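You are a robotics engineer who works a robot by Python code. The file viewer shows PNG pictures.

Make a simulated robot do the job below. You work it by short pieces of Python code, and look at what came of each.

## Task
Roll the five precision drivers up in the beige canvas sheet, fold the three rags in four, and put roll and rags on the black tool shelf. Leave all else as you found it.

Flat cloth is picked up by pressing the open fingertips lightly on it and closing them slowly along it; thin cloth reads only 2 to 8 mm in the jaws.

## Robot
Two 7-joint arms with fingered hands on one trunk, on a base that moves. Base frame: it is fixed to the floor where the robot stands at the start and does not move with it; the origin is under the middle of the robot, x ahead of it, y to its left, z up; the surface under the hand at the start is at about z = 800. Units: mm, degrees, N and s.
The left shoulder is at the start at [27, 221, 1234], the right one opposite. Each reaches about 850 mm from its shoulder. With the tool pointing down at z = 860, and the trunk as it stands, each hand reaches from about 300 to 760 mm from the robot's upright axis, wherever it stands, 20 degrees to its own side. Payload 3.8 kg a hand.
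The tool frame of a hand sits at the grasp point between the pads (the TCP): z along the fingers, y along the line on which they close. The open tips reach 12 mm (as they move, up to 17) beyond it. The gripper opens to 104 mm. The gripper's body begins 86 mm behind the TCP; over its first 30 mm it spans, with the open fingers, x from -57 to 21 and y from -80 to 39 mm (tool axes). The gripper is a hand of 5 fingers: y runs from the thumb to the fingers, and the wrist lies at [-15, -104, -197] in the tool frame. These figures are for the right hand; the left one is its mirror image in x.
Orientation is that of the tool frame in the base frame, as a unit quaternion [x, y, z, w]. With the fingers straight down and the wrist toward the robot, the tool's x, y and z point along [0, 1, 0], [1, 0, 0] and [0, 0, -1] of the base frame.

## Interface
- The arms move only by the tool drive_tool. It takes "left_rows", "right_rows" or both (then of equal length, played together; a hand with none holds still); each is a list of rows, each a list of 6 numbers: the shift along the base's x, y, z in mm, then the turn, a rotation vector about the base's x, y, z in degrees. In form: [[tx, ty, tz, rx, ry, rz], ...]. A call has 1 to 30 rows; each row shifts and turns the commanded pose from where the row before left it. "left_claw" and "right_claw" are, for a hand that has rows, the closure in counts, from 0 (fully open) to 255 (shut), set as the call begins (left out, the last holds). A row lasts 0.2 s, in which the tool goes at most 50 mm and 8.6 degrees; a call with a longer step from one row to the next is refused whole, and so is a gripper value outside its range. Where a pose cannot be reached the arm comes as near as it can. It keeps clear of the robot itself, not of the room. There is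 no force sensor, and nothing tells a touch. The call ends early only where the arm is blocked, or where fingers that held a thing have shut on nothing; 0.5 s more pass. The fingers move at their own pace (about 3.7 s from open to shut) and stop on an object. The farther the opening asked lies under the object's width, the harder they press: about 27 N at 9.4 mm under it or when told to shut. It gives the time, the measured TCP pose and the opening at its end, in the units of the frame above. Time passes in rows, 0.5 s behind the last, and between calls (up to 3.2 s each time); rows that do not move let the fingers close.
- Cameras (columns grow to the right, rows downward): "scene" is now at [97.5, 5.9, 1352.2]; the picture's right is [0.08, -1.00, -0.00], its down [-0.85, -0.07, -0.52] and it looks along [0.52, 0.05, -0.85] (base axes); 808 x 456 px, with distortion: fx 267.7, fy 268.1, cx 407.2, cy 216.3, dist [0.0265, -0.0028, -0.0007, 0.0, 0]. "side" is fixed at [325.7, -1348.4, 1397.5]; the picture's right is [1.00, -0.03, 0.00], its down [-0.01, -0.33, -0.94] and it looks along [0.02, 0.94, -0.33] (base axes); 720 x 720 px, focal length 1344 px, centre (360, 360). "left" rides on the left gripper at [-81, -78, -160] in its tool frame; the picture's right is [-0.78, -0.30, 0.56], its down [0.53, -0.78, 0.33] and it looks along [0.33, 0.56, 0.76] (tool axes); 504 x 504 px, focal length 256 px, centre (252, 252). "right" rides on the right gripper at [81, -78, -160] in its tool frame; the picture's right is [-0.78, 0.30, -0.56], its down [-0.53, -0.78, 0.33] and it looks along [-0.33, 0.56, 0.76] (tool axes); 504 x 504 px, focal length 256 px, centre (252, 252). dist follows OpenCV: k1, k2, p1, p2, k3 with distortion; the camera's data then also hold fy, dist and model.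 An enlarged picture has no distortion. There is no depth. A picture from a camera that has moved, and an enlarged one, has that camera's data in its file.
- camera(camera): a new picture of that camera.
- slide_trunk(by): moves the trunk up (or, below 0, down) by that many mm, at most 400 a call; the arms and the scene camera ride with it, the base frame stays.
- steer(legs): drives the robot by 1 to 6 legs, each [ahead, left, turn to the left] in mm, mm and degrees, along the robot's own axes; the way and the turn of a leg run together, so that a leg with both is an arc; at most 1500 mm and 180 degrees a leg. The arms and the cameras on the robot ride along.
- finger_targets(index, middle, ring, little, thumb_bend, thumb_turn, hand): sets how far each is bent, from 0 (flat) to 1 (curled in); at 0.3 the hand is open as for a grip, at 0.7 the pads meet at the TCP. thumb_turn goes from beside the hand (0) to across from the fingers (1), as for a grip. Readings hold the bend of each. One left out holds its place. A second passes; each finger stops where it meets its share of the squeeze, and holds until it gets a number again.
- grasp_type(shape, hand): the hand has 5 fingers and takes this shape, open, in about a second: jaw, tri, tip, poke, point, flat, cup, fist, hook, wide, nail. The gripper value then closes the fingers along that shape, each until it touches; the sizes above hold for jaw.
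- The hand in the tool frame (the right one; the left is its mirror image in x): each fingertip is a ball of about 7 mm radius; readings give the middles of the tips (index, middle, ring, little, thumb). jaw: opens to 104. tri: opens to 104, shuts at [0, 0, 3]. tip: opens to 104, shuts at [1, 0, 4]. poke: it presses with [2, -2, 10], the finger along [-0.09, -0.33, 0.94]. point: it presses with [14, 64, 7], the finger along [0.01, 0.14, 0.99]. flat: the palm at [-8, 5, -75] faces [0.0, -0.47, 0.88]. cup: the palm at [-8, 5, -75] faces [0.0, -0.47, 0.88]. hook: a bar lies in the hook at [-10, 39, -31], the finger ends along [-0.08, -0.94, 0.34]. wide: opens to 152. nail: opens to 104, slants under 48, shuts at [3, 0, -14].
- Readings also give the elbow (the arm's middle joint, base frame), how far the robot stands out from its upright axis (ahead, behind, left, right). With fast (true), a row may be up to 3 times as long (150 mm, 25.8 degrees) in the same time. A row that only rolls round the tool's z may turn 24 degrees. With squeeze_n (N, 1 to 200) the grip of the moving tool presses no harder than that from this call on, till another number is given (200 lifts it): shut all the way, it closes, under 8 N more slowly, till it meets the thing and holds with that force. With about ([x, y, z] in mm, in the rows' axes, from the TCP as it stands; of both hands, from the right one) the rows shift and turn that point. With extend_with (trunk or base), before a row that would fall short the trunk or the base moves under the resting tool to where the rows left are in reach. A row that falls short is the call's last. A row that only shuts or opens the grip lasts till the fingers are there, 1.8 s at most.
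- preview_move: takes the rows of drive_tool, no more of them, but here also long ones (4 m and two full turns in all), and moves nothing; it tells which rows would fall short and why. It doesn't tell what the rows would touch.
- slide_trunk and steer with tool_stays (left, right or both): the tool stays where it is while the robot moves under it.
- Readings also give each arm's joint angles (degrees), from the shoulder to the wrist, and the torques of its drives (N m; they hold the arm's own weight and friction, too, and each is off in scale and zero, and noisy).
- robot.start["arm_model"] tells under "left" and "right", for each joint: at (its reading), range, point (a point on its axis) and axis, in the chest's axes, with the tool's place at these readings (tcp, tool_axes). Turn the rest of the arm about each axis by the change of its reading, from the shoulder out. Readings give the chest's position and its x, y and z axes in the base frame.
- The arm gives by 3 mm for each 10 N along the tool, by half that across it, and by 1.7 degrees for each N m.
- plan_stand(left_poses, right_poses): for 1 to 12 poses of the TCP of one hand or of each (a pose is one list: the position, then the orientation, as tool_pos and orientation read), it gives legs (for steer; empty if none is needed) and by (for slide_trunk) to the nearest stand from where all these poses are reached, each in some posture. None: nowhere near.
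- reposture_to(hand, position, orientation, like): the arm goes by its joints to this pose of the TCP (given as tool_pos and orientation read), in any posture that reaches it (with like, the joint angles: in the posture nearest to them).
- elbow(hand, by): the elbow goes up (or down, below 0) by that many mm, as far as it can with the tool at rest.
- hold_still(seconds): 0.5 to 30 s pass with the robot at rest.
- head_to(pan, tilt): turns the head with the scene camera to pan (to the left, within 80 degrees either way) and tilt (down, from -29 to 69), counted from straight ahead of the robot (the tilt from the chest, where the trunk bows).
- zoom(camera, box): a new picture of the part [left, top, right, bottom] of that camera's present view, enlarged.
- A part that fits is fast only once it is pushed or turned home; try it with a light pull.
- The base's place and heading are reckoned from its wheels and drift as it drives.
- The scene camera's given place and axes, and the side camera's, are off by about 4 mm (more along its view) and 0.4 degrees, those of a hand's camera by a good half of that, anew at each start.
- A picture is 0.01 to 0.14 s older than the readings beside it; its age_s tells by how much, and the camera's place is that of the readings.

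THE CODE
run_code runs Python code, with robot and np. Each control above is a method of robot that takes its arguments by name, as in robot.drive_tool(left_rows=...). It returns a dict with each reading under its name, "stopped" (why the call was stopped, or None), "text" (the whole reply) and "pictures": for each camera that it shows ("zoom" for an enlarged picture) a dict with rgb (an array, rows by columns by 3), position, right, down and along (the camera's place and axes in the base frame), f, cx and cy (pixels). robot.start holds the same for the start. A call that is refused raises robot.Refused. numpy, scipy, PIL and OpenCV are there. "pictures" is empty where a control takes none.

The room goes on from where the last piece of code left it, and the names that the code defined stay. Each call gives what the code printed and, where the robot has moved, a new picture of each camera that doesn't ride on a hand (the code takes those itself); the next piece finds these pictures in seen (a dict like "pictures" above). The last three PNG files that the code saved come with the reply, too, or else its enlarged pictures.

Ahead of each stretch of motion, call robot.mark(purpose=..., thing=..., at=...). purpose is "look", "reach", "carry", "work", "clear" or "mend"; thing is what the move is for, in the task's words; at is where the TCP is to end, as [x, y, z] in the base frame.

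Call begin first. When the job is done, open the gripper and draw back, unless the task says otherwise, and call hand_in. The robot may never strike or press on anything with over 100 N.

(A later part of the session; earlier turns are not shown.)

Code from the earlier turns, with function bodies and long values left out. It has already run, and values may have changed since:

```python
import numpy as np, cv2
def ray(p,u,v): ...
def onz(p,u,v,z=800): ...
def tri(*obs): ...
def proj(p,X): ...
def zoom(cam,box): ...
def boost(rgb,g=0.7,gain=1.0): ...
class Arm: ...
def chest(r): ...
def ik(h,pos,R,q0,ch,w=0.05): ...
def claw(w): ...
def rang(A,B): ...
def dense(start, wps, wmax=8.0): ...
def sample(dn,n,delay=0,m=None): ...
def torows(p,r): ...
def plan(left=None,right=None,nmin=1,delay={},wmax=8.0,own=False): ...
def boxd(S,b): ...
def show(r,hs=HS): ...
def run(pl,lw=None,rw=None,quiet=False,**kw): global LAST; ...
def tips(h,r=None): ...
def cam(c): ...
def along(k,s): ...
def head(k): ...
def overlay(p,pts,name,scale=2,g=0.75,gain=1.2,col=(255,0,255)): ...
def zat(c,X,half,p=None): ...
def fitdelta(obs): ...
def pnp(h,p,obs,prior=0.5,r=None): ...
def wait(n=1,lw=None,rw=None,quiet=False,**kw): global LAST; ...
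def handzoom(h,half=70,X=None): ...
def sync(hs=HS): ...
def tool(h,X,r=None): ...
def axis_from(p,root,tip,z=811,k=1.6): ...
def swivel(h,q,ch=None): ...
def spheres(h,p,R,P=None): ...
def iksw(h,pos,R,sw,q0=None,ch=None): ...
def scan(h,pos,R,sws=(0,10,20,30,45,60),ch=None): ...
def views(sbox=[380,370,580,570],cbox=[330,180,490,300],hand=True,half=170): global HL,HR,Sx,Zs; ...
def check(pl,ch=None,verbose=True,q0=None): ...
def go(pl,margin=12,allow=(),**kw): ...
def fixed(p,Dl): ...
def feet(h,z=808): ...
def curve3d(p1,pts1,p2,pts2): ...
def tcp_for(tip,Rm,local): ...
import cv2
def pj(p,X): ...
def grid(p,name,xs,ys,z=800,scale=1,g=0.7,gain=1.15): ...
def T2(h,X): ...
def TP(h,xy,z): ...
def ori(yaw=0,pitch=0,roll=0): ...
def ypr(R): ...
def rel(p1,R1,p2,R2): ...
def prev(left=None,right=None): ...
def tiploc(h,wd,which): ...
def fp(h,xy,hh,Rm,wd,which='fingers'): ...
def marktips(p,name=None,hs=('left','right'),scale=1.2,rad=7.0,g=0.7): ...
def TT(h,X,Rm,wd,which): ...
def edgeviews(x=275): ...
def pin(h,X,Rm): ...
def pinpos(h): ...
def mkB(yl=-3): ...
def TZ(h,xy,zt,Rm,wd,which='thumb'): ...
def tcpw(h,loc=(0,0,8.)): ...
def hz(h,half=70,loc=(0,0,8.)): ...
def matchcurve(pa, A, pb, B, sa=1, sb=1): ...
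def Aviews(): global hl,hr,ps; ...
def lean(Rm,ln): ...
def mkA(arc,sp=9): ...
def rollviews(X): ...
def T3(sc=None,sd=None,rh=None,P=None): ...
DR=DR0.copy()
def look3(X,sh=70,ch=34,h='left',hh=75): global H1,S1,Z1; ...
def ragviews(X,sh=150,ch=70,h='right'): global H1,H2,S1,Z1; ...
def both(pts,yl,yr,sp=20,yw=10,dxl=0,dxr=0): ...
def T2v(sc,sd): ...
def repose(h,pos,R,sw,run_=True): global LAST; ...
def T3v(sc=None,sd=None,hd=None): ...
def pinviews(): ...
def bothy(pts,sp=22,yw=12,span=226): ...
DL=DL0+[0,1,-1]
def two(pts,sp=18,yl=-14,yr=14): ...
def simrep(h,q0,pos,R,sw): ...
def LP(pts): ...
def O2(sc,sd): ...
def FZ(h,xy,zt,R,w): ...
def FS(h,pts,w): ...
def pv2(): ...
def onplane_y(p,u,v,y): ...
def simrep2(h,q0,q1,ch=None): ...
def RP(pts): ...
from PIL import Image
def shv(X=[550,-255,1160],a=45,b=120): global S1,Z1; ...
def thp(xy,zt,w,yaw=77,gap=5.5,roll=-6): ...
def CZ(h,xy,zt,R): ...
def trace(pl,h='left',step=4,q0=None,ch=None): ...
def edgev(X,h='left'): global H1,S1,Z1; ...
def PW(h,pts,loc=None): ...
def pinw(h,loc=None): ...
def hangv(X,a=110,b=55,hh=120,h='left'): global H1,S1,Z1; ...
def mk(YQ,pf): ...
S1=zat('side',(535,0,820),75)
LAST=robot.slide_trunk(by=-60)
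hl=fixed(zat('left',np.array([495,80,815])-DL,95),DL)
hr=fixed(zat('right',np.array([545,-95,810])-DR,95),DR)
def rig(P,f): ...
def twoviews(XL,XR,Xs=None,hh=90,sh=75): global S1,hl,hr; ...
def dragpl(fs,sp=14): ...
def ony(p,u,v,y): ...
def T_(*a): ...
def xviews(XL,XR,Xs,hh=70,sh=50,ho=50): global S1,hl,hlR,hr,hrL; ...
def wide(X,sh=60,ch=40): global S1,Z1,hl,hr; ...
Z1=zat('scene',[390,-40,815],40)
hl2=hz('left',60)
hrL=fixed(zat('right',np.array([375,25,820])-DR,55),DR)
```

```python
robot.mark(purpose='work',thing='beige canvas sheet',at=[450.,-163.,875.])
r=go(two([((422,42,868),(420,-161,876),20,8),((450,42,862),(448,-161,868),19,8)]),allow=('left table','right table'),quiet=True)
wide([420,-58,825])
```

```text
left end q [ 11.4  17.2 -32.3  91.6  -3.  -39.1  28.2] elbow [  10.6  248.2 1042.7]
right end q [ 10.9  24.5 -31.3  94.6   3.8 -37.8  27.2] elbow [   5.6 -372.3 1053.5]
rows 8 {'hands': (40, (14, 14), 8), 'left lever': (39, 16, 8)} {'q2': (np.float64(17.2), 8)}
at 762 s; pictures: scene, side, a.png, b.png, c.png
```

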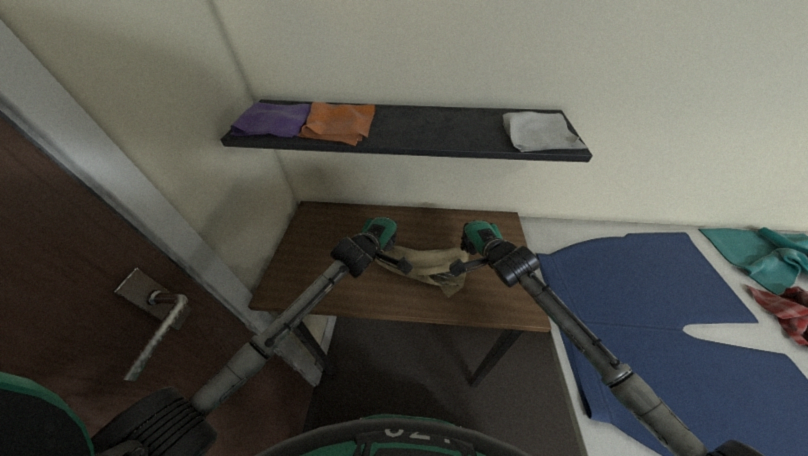

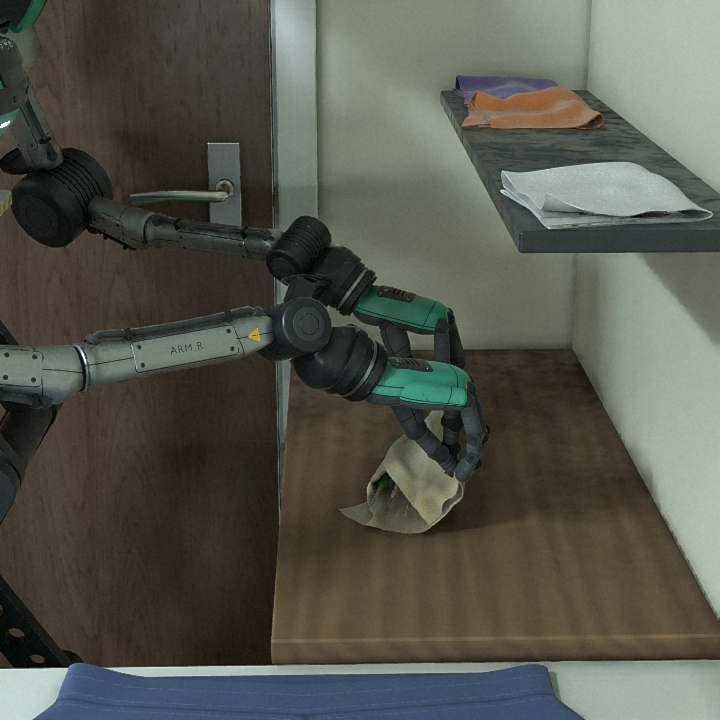

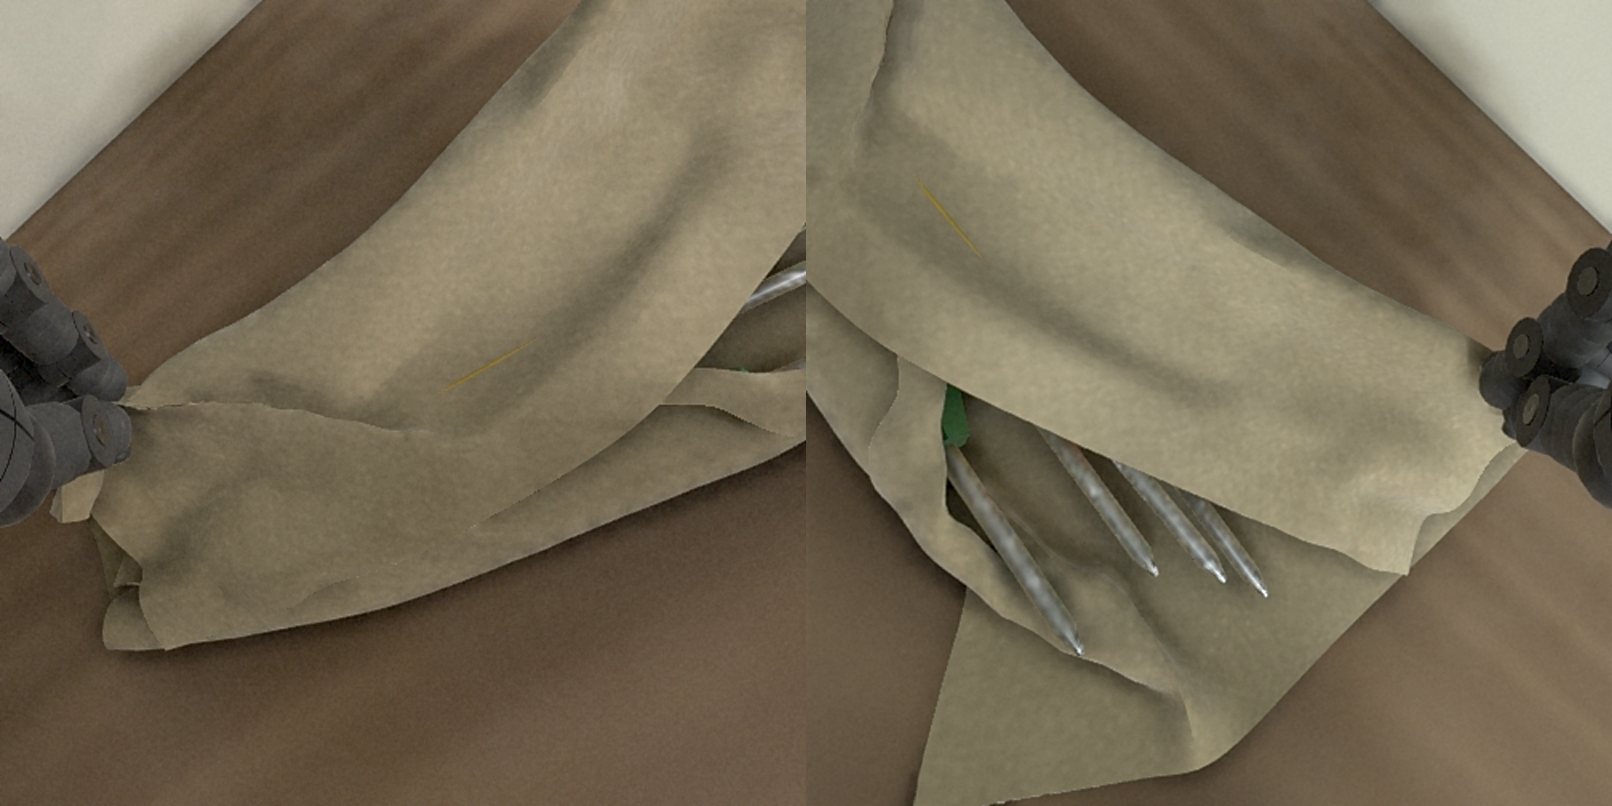

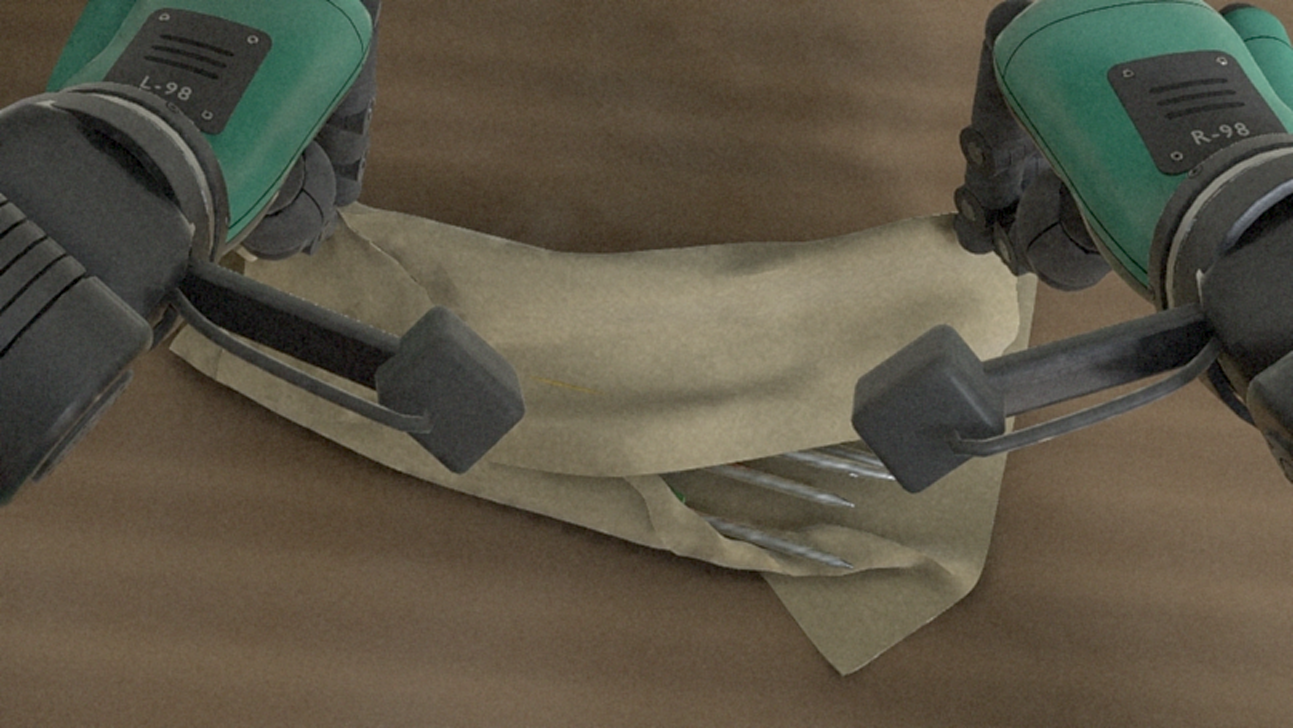

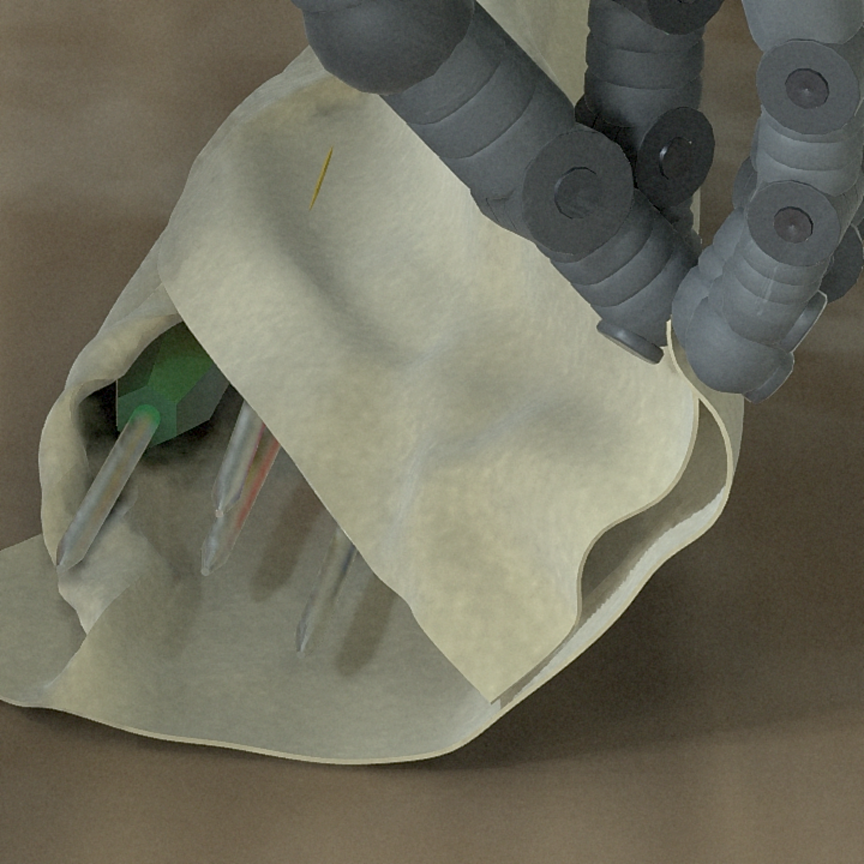

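```python
r=go(two([((466,41,850),(464,-161,855),18,7),((476,40,836),(474,-161,840),16,6)]),allow=('left table','right table'),quiet=True)
print(LAST['left_elbow'])
wide([425,-58,820])
```

```text
left end q [ 17.7  14.2 -33.7  80.1   0.4 -37.   26. ] elbow [  41.1  232.6 1049.6]
right end q [ 17.8  22.1 -34.6  83.1   7.4 -35.6  25.5] elbow [  37.5 -359.4 1059.6]
rows 7 {'hands': (34, (14, 14), 7), 'left lever': (40, 16, 1)} {'q2': (np.float64(14.2), 7)}
[40.1, 230.0, 1049.0]
at 764 s; pictures: scene, side, a.png, b.png, c.png
```

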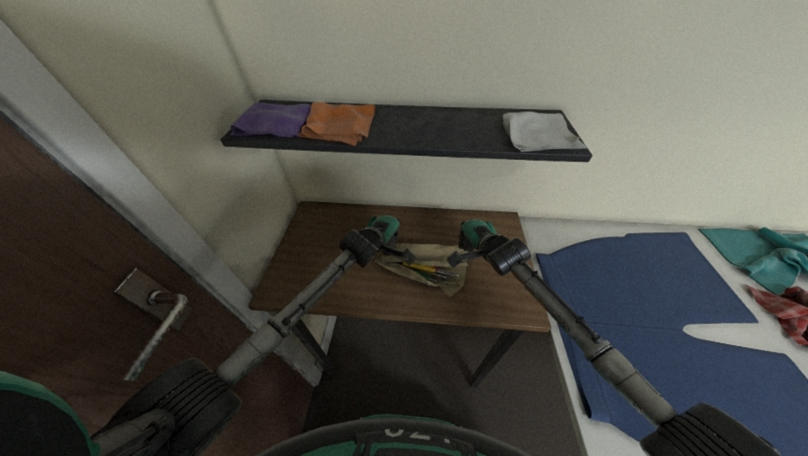

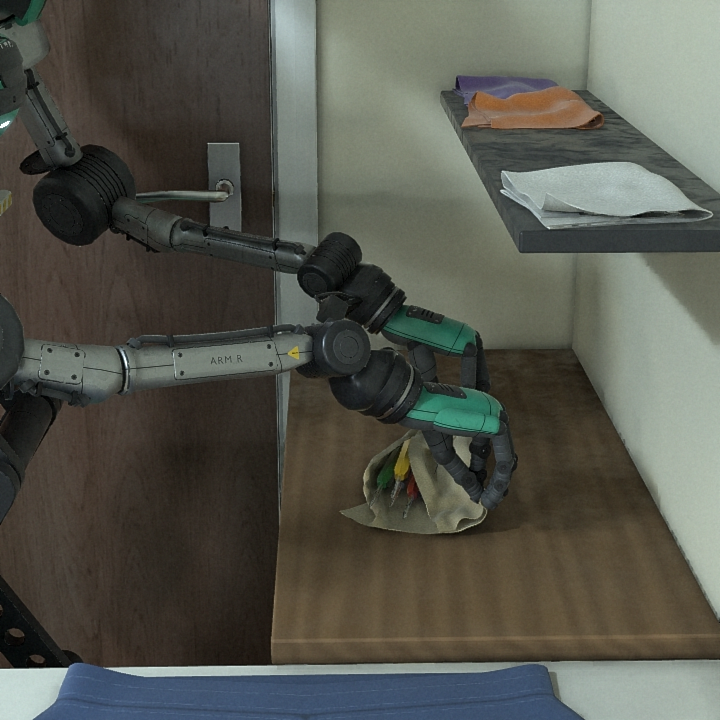

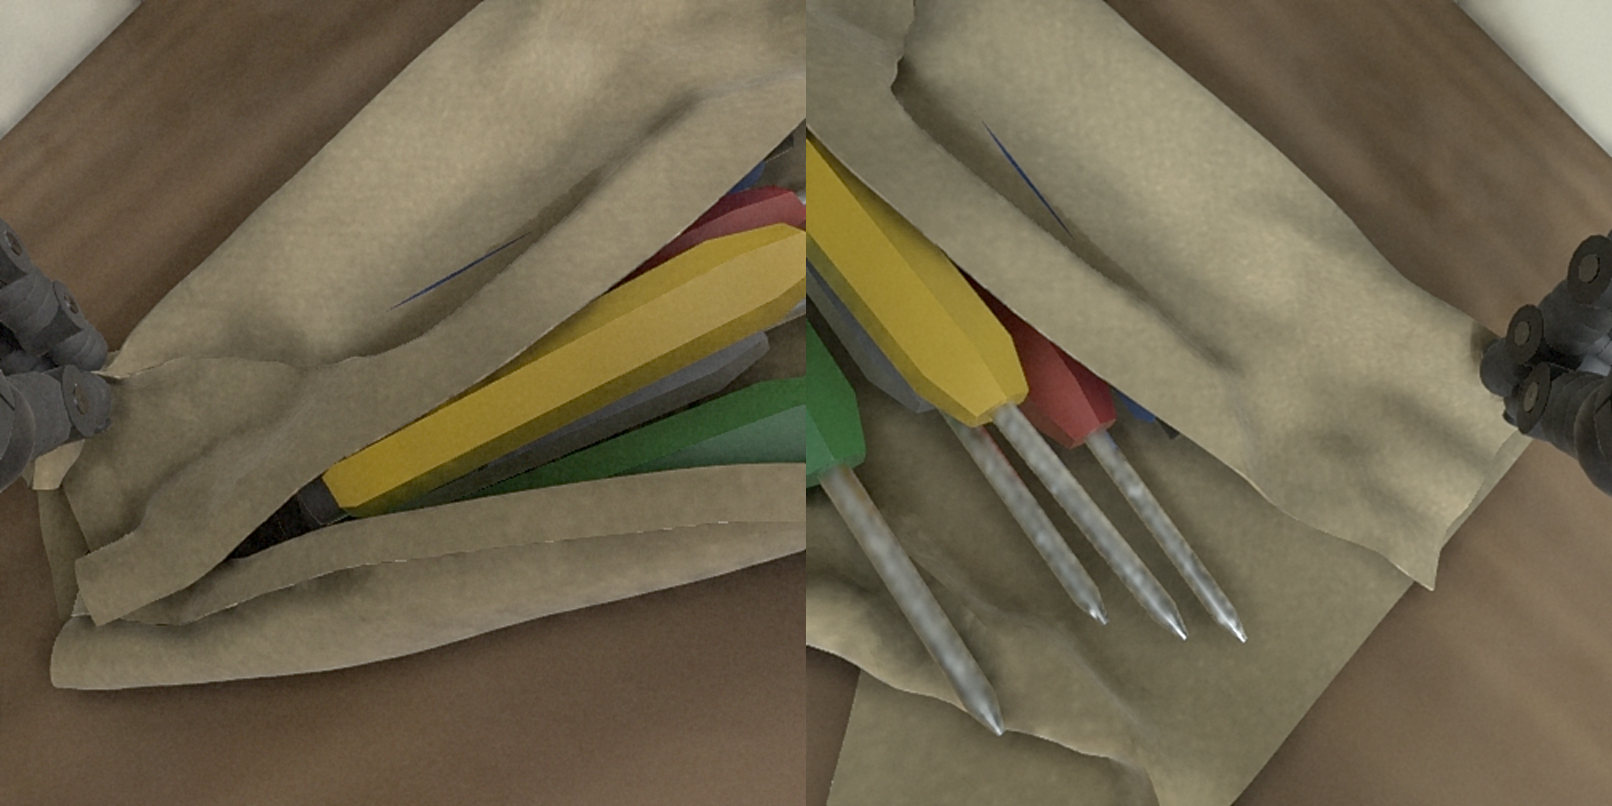

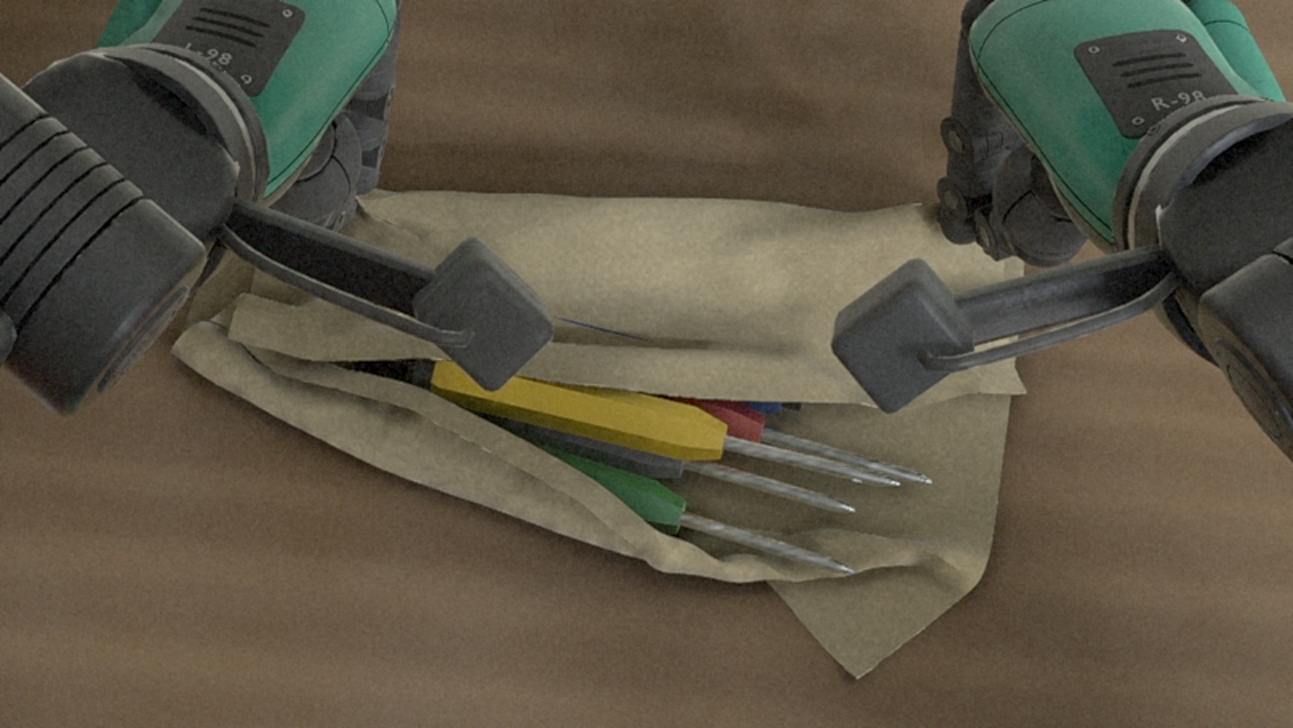

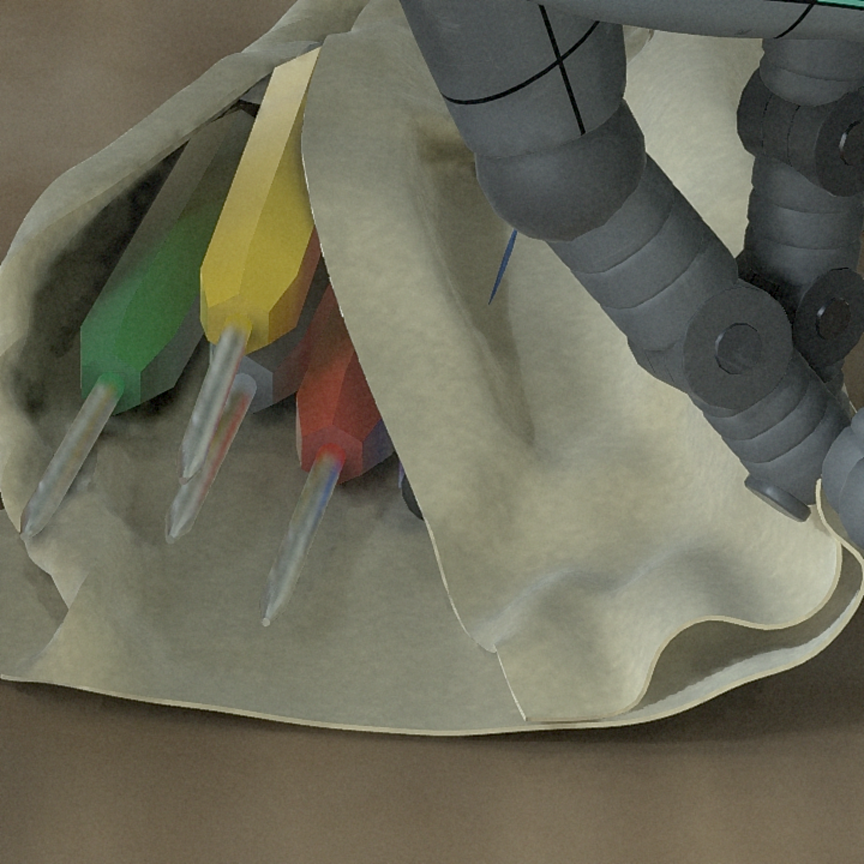

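```python
def R_(u,v): return (hr,(u-806)/1.6,v/1.6)
def L_(u,v): return (hl,u/1.6,v/1.6)
def S_(u,v): return (S1,u/1.2,v/1.2)
def Z_(u,v): return (Z1,u/1.6,v/1.6)
def pt(nm,*o):
    X,e=tri(*o); print(nm,X.round(1),e); return X
pt('tail R corner',R_(1432,590),S_(527,720),Z_(1025,393))
pt('tail edge kink',R_(1370,550),S_(497,652))
pt('tail edge 2',R_(1290,512),S_(455,610))
pt('tail edge at blue',R_(1178,428),S_(425,515),Z_(805,403))
pt('red tip',R_(1243,640),S_(267,622),Z_(931,481))
pt('yellow tip',R_(1184,637),S_(186,478),Z_(898,484))
pt('grey tip',R_(1105,622),S_(172,540),Z_(853,510))
pt('green tip',R_(1001,733),S_(28,538),Z_(851,571))
pt('red neck',R_(1097,435),S_(330,455),Z_(765,432))
pt('yellow neck',R_(1005,410),S_(232,335),Z_(725,442))
pt('grey neck',R_(945,415),S_(245,385),Z_(683,467))
pt('green neck',R_(840,472),S_(110,385),Z_(682,517))
pt('tail L corner',L_(97,624),Z_(230,338))
pt('tail L corner2',L_(77,563),Z_(243,294))
pt('inner L fold',L_(55,685),Z_(172,350))
pt('inner L corner?',L_(75,613),Z_(215,320))
pt('yellow butt',L_(335,490),Z_(433,375))
print(onz(Z1,858/1.6,679/1.6,803))
```

```text
tail R corner [ 434.7 -175.1  804.3] [1.5, 0.8, 0.7]
tail edge kink [ 432.4 -156.5  805.5] [1.1, 1.1]
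tail edge 2 [ 428.6 -136.4  802.3] [1.6, 1.6]
tail edge at blue [ 426.6 -106.2  802.6] [2.6, 1.7, 1.3]
red tip [ 401.5 -144.3  804.1] [1.6, 0.9, 0.7]
yellow tip [ 390.4 -132.2  820.1] [1.5, 0.5, 1.0]
grey tip [ 389.4 -120.8  805.2] [1.7, 0.8, 0.9]
green tip [ 369.2 -119.7  805.1] [1.5, 0.8, 0.8]
red neck [413.5 -94.7 806.1] [1.9, 1.2, 0.8]
yellow neck [400.7 -81.9 819.4] [2.4, 1.8, 0.7]
grey neck [401.1 -71.3 804.9] [1.8, 1.1, 2.0]
green neck [383.2 -70.4 805.7] [2.3, 1.2, 1.2]
tail L corner [431.8  71.7 812.9] [2.1, 2.1]
tail L corner2 [444.5  68.8 818. ] [1.7, 1.7]
inner L fold [429.1  90.  808.4] [2.3, 2.3]
inner L corner? [439.   77.6 810.9] [1.8, 1.8]
yellow butt [427.8   9.3 803.4] [1.6, 1.6]
[ 335.7 -121.   803. ]
at 764 s; pictures: none, as the robot has not moved
```

```python
robot.mark(purpose='clear',thing='beige canvas sheet',at=[462.,-160.,858.])
r=go(two([((478,40,824),(473,-161,824),14,5)]),allow=('left table','right table'),quiet=True)
wait(2,lw=12,rw=12,quiet=True)
r=go(two([((478,40,836),(473,-161,836),14,6),((462,38,858),(458,-158,856),16,10)]),allow=('left table','right table'))
wide([430,-55,815])
```

```text
left end q [ 19.3  13.3 -34.2  76.7   1.9 -37.1  25. ] elbow [  48.7  227.9 1051.9]
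right end q [ 18.9  21.1 -35.5  79.8   8.5 -35.4  24.6] elbow [  42.6 -354.6 1059.9]
rows 5 {'hands': (32, (14, 14), 5)} {'q2': (np.float64(13.3), 5)}
left end q [ 15.3  15.7 -33.1  87.5   0.3 -41.6  26.1] elbow [  29.7  240.2 1047. ]
right end q [ 15.   23.5 -33.6  89.7   6.4 -39.2  26.4] elbow [  24.3 -366.8 1057.3]
rows 6 {'hands': (29, (14, 14), 6), 'left lever': (40, 16, 6)} {'q2': (np.float64(13.3), 0)}
t 767.9 stopped None chest [-106.3, -44.0, 1317.4]
left [462.7  27.4 865.9] err [-0.7 -0.6 -1.2] 0.3 w 12.4 elbow [31.1, 243.1, 1047.9] q [15.8, 16.3, -34.3, 87.4, -0.4, -41.8, 27.8] tq [11.06, 0.33, 2.87, 6.84, -0.17, 0.81, -0.1]
    tips [[-5.8, 12.9, 4.4], [11.5, 13.5, 3.9], [28.6, 12.4, -0.9], [43.8, 16.3, -12.0], [0.2, -14.2, 3.3]]
right [ 460.4 -160.9  865.1] err [ 0.   0.1 -0.5] 0.3 w 12.0 elbow [24.1, -366.0, 1057.1] q [15.0, 23.5, -33.7, 89.8, 6.3, -39.4, 26.3] tq [11.13, 1.67, 5.31, 6.8, -0.01, 0.92, 0.06]
    tips [[6.3, 12.5, 3.9], [-11.4, 13.3, 4.6], [-27.3, 13.5, -0.2], [-41.7, 15.4, -12.3], [-0.6, -13.4, 3.0]]
at 768 s; pictures: scene, side, a.png, b.png, c.png
```

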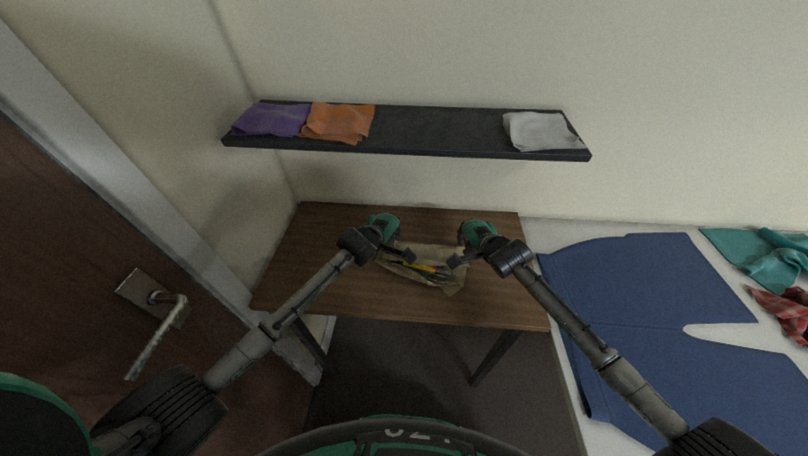

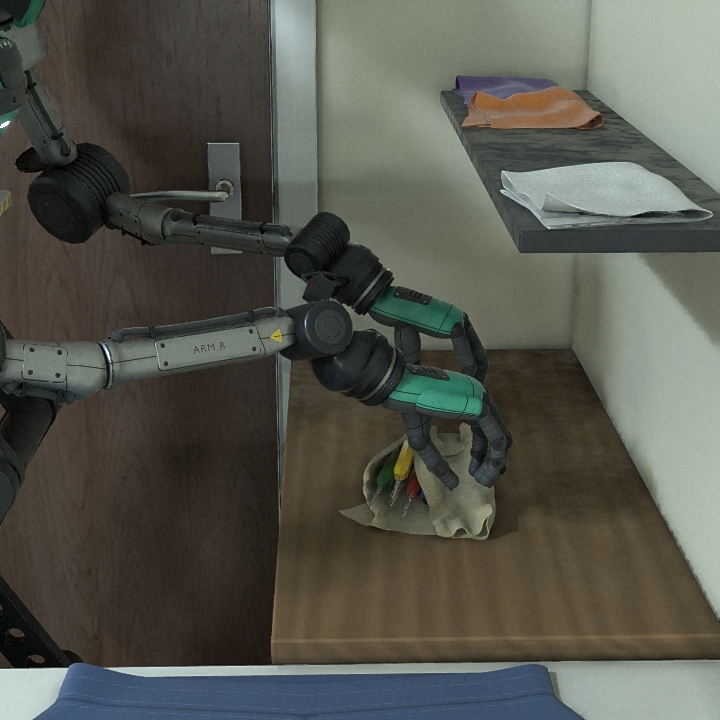

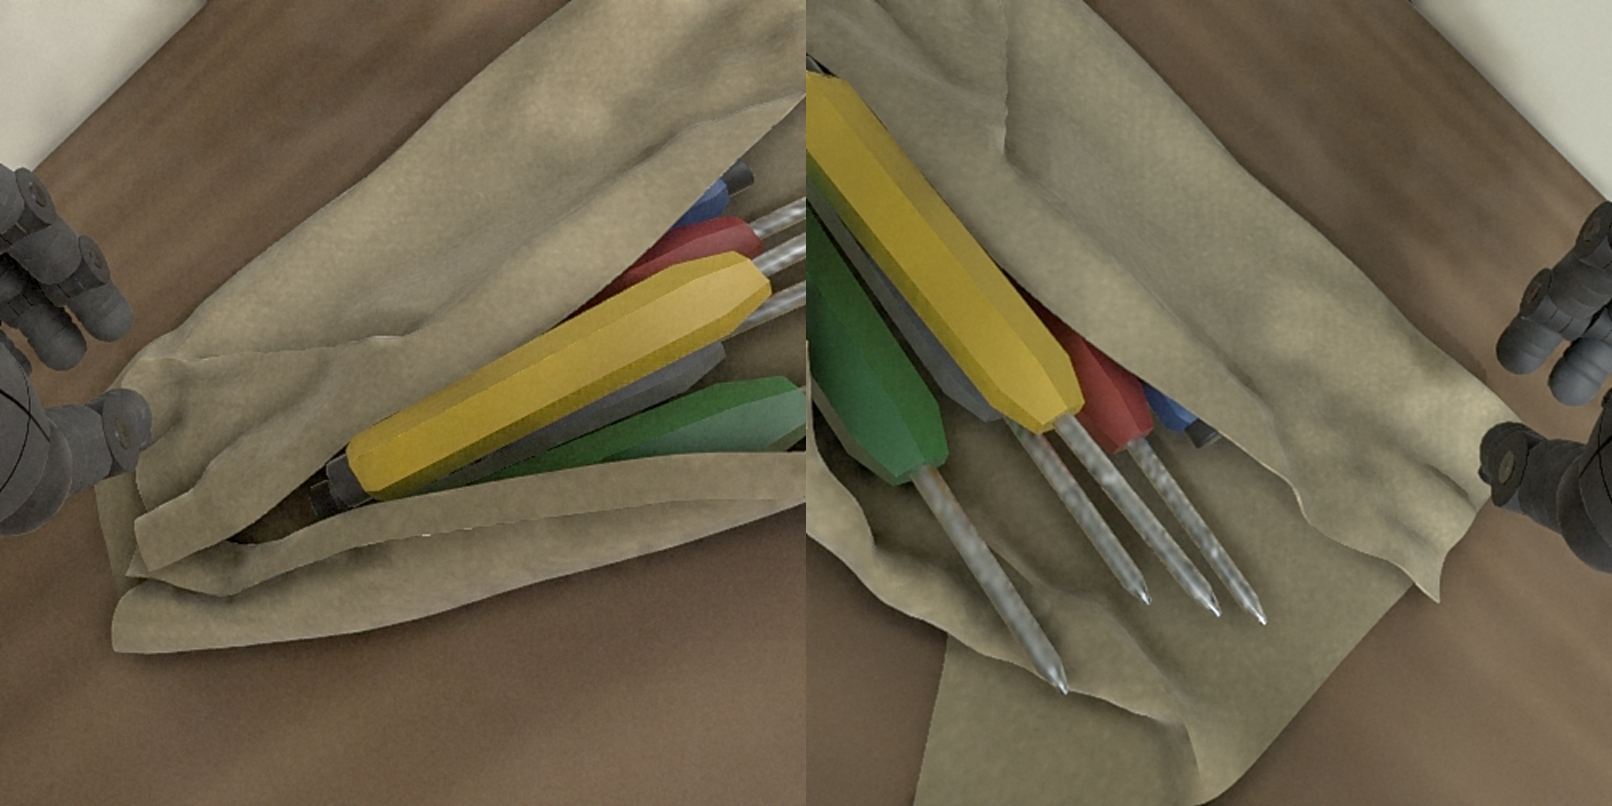

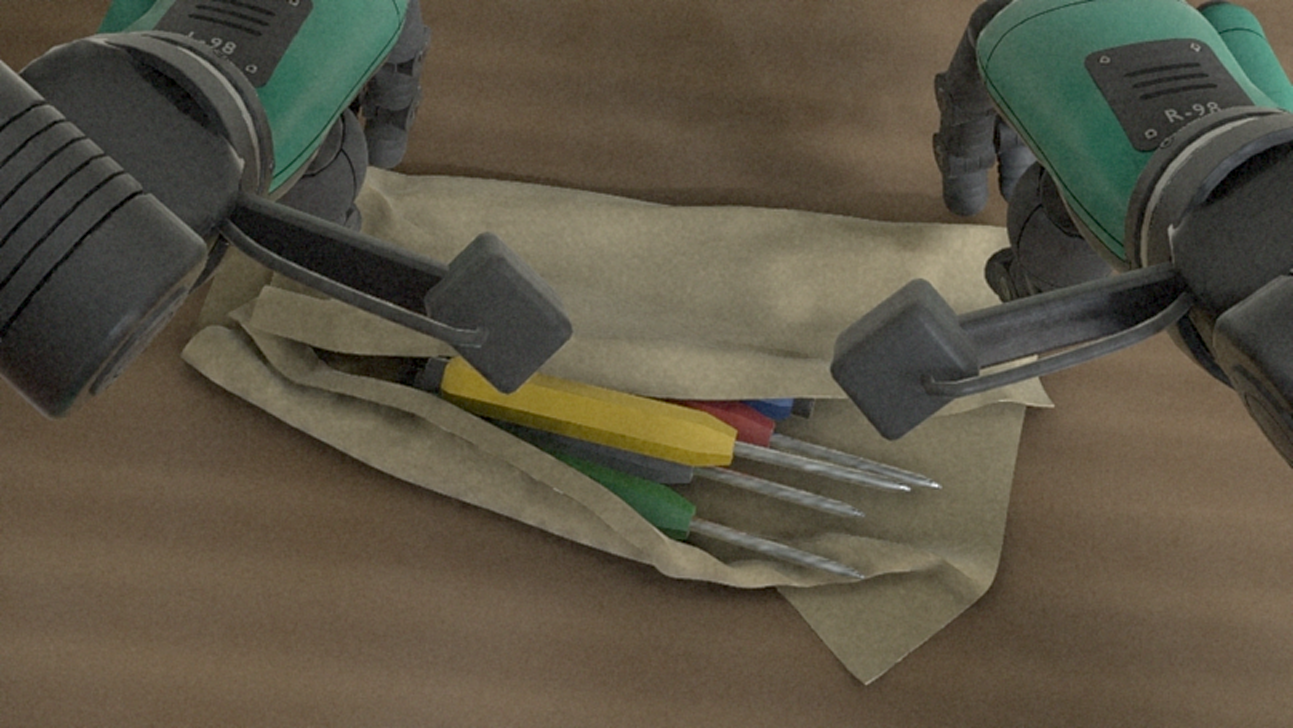

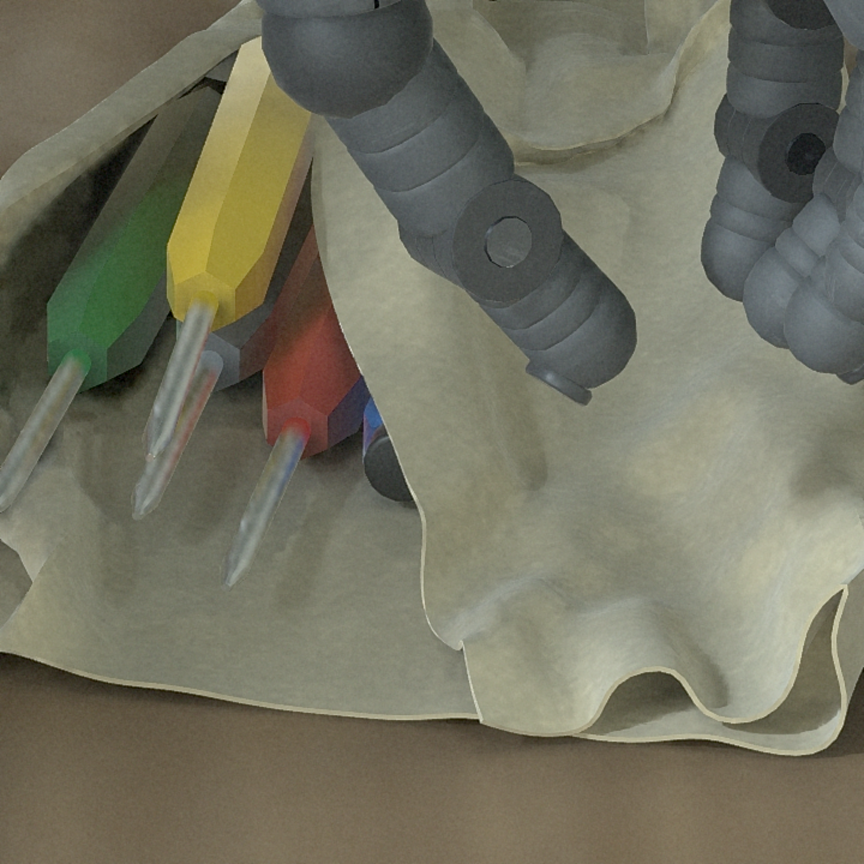

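```python
XL=np.array([440,50,812.]); XR=np.array([445,-160,808.])
hl=fixed(zat('left',XL-DL,52),DL); hrL=fixed(zat('right',XL-DR,42),DR)
hr=fixed(zat('right',XR-DR,55),DR); hlR=fixed(zat('left',XR-DL,42),DL)
def grid(p,xs,ys,z,scale=1.6):
    im=marktips(p,hs=(),scale=scale)
    for x in xs:
        for y in ys:
            u,v=pj(p,[x,y,z])*scale
            if 0<u<im.shape[1] and 0<v<im.shape[0]:
                cv2.circle(im,(int(u),int(v)),2,(255,0,255),-1); cv2.putText(im,f'{x},{y}',(int(u)+3,int(v)-3),cv2.FONT_HERSHEY_SIMPLEX,0.36,(255,255,0),1,cv2.LINE_AA)
    return im
Image.fromarray(np.hstack([grid(hl,range(400,501,20),range(0,101,20),812),grid(hrL,range(400,501,20),range(0,101,20),812)])).save('a.png')
Image.fromarray(np.hstack([grid(hr,range(400,501,20),range(-200,-99,20),805),grid(hlR,range(400,501,20),range(-200,-99,20),805)])).save('b.png')
for uv in [(480,720),(545,735),(600,715),(655,670),(730,722),(800,670),(845,590),(820,755)]: print(uv,ony(S1,uv[0]/1.2,uv[1]/1.2,-182).round(1))
```

```text
(480, 720) [ 431.6 -182.   804. ]
(545, 735) [ 440.4 -182.   801.6]
(600, 715) [ 447.7 -182.   804.5]
(655, 670) [ 455.  -182.   811.2]
(730, 722) [ 465.3 -182.   803.3]
(800, 670) [ 474.5 -182.   810.9]
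(845, 590) [ 480.2 -182.   822.7]
(820, 755) [ 477.6 -182.   798.1]
at 768 s; pictures: a.png, b.png
```

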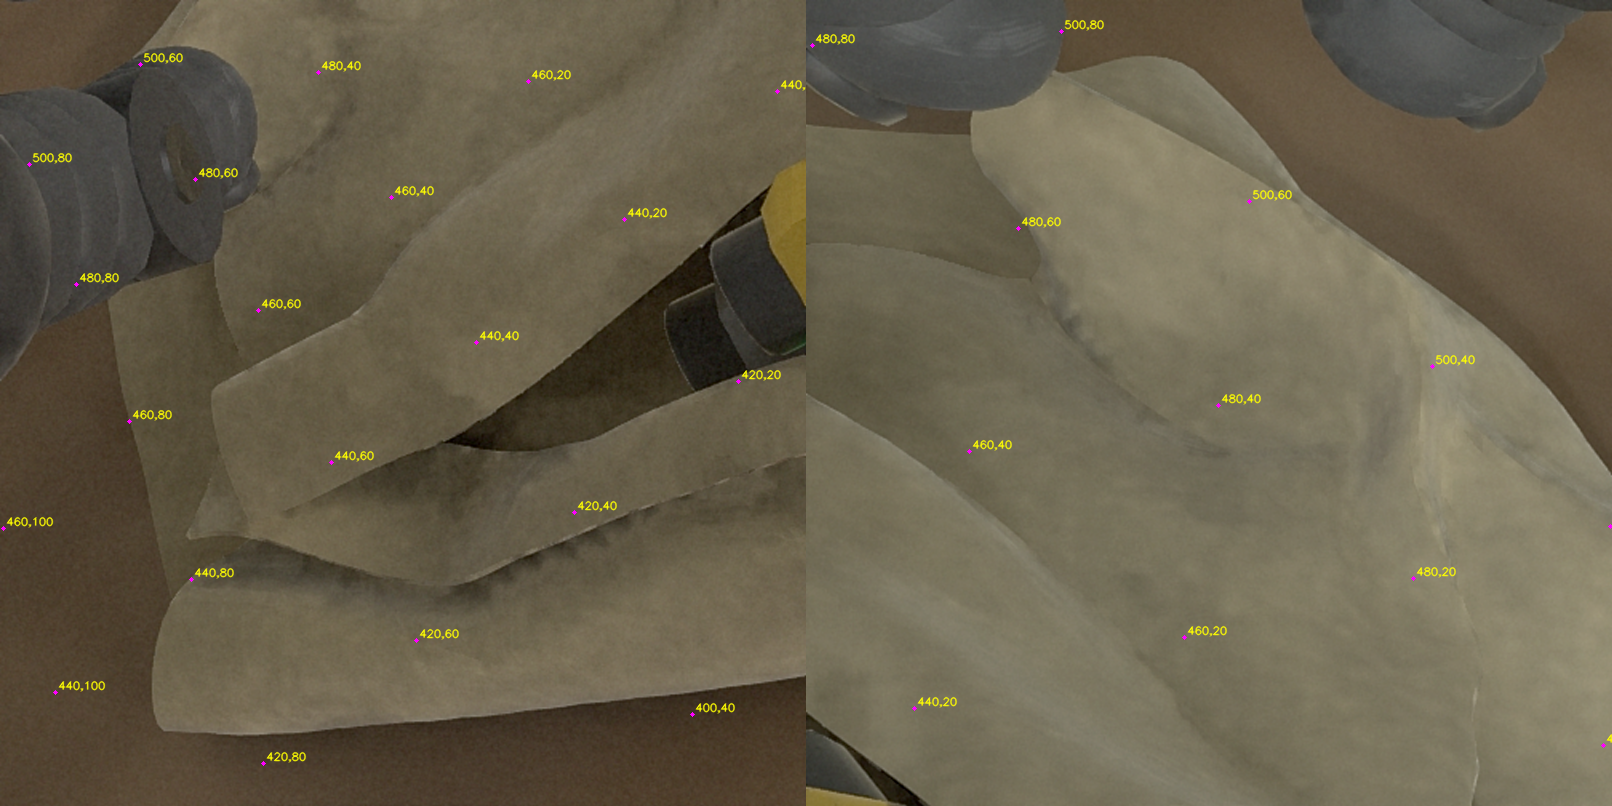

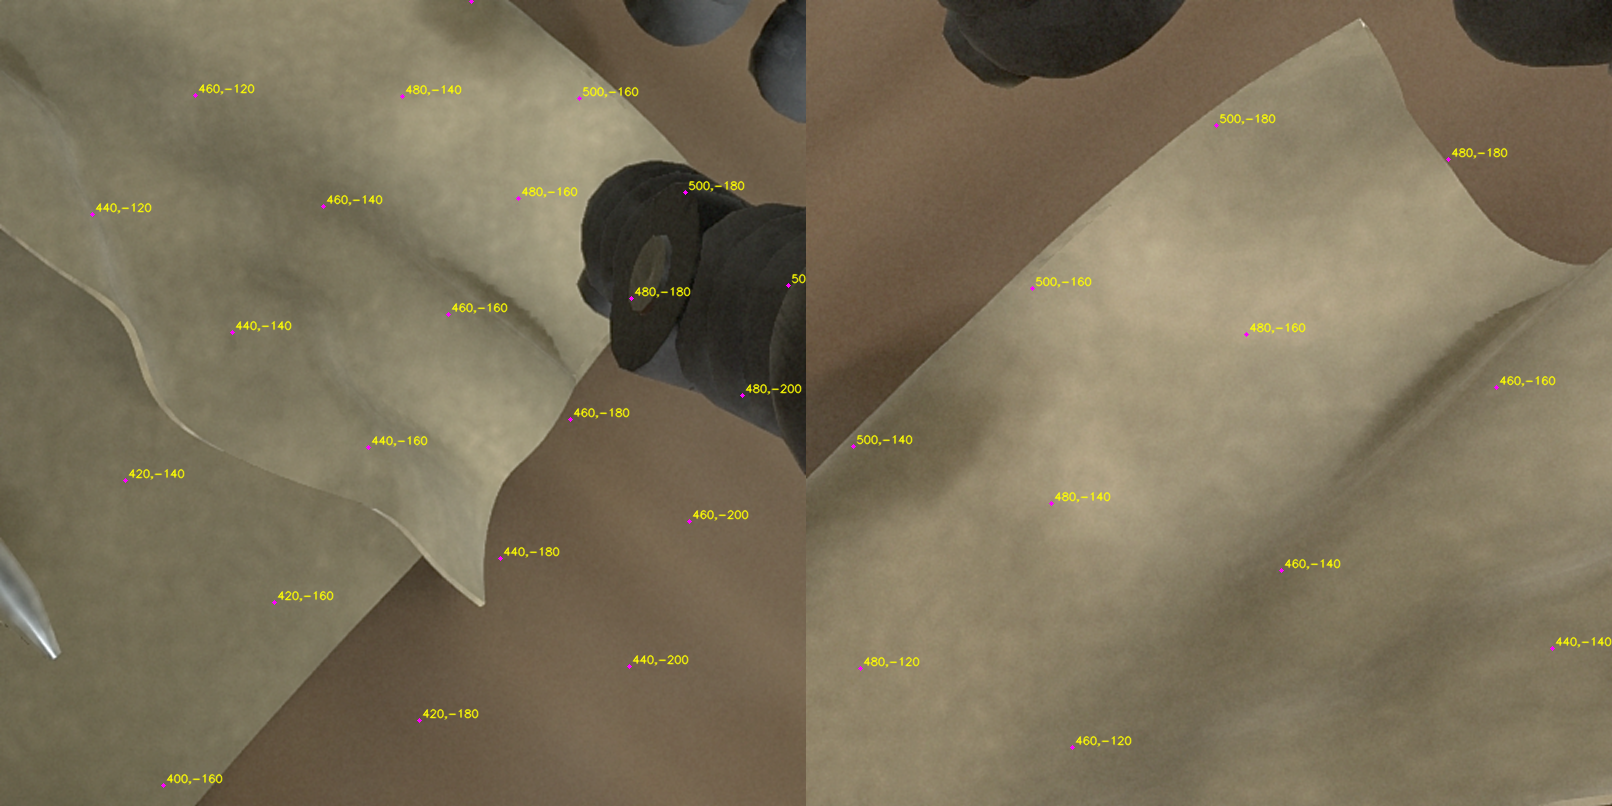

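```python
W0=18
RL=ori(-12,1); RR=ori(12,2)
l2=FZ('left',(467,53),815.5,RL,W0); r2=FZ('right',(470,-165),814.8,RR,W0)
print('thumb told',(l2+RL@tiploc('left',W0,'thumb')),(r2+RR@tiploc('right',W0,'thumb')))
robot.mark(purpose='reach',thing='beige canvas sheet',at=[float(x) for x in r2])
pl=plan(left=[(l2+[2,-2,26],ori(-13,7),9),(l2+[0,0,10],RL,6),(l2,RL,4)],right=[(r2+[2,0,26],ori(13,7),9),(r2+[0,0,10],RR,6),(r2,RR,4)])
r=go(pl,lw=W0,rw=W0,allow=('left table','right table'))
xviews([448,52,810],[452,-163,808],[455,-172,815],hh=55,ho=42,sh=40); print(tips('left')+DL,tips('right')+DR)
```

```text
thumb told [435.   47.6 815.9] [ 439.  -172.6  814.6]
left end q [ 22.   14.5 -35.8  76.9   9.7 -51.3  23.1] elbow [  60.4  233.  1058.2]
right end q [ 22.2  20.  -36.6  77.8  14.6 -48.2  22.2] elbow [  57.7 -348.9 1064.8]
rows 10 {'hands': (26, (14, 14), 7), 'left lever': (32, 16, 3)} {'q2': (np.float64(14.5), 10)}
t 770.3 stopped None chest [-106.7, -43.9, 1317.4]
left [450.8  43.6 818.2] err [-0.9 -0.4 -0.8] 0.3 w 17.8 elbow [59.1, 232.2, 1058.1] q [21.8, 14.3, -35.8, 76.9, 9.4, -51.1, 22.9] tq [11.26, -0.04, 2.71, 6.21, -0.06, 0.47, -0.07]
    tips [[-6.7, 16.4, 4.6], [10.1, 15.6, 3.8], [28.2, 16.2, -0.1], [43.9, 18.9, -12.1], [-0.3, -17.0, 3.2]]
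right [ 455.  -169.   817.7] err [-0.6  0.  -0.3] 0.4 w 19.6 elbow [56.0, -349.0, 1064.1] q [22.0, 20.1, -36.4, 78.0, 14.5, -48.0, 22.3] tq [12.08, 0.57, 4.81, 5.95, -0.04, 0.73, 0.04]
    tips [[6.3, 16.3, 4.6], [-11.3, 15.8, 3.5], [-28.3, 15.9, 0.0], [-42.4, 18.7, -12.1], [0.0, -16.5, 3.4]]
[[464.   43.6 808.9]
 [466.7  60.2 809.7]
 [471.1  77.7 813.7]
 [476.8  92.5 825.8]
 [432.7  56.9 809.7]] [[ 467.3 -156.5  808.3]
 [ 470.4 -173.8  809.3]
 [ 473.8 -190.5  812.7]
 [ 479.  -203.8  824.9]
 [ 436.5 -169.3  808.2]]
at 770 s; pictures: scene, side, a.png, b.png, c.png
```

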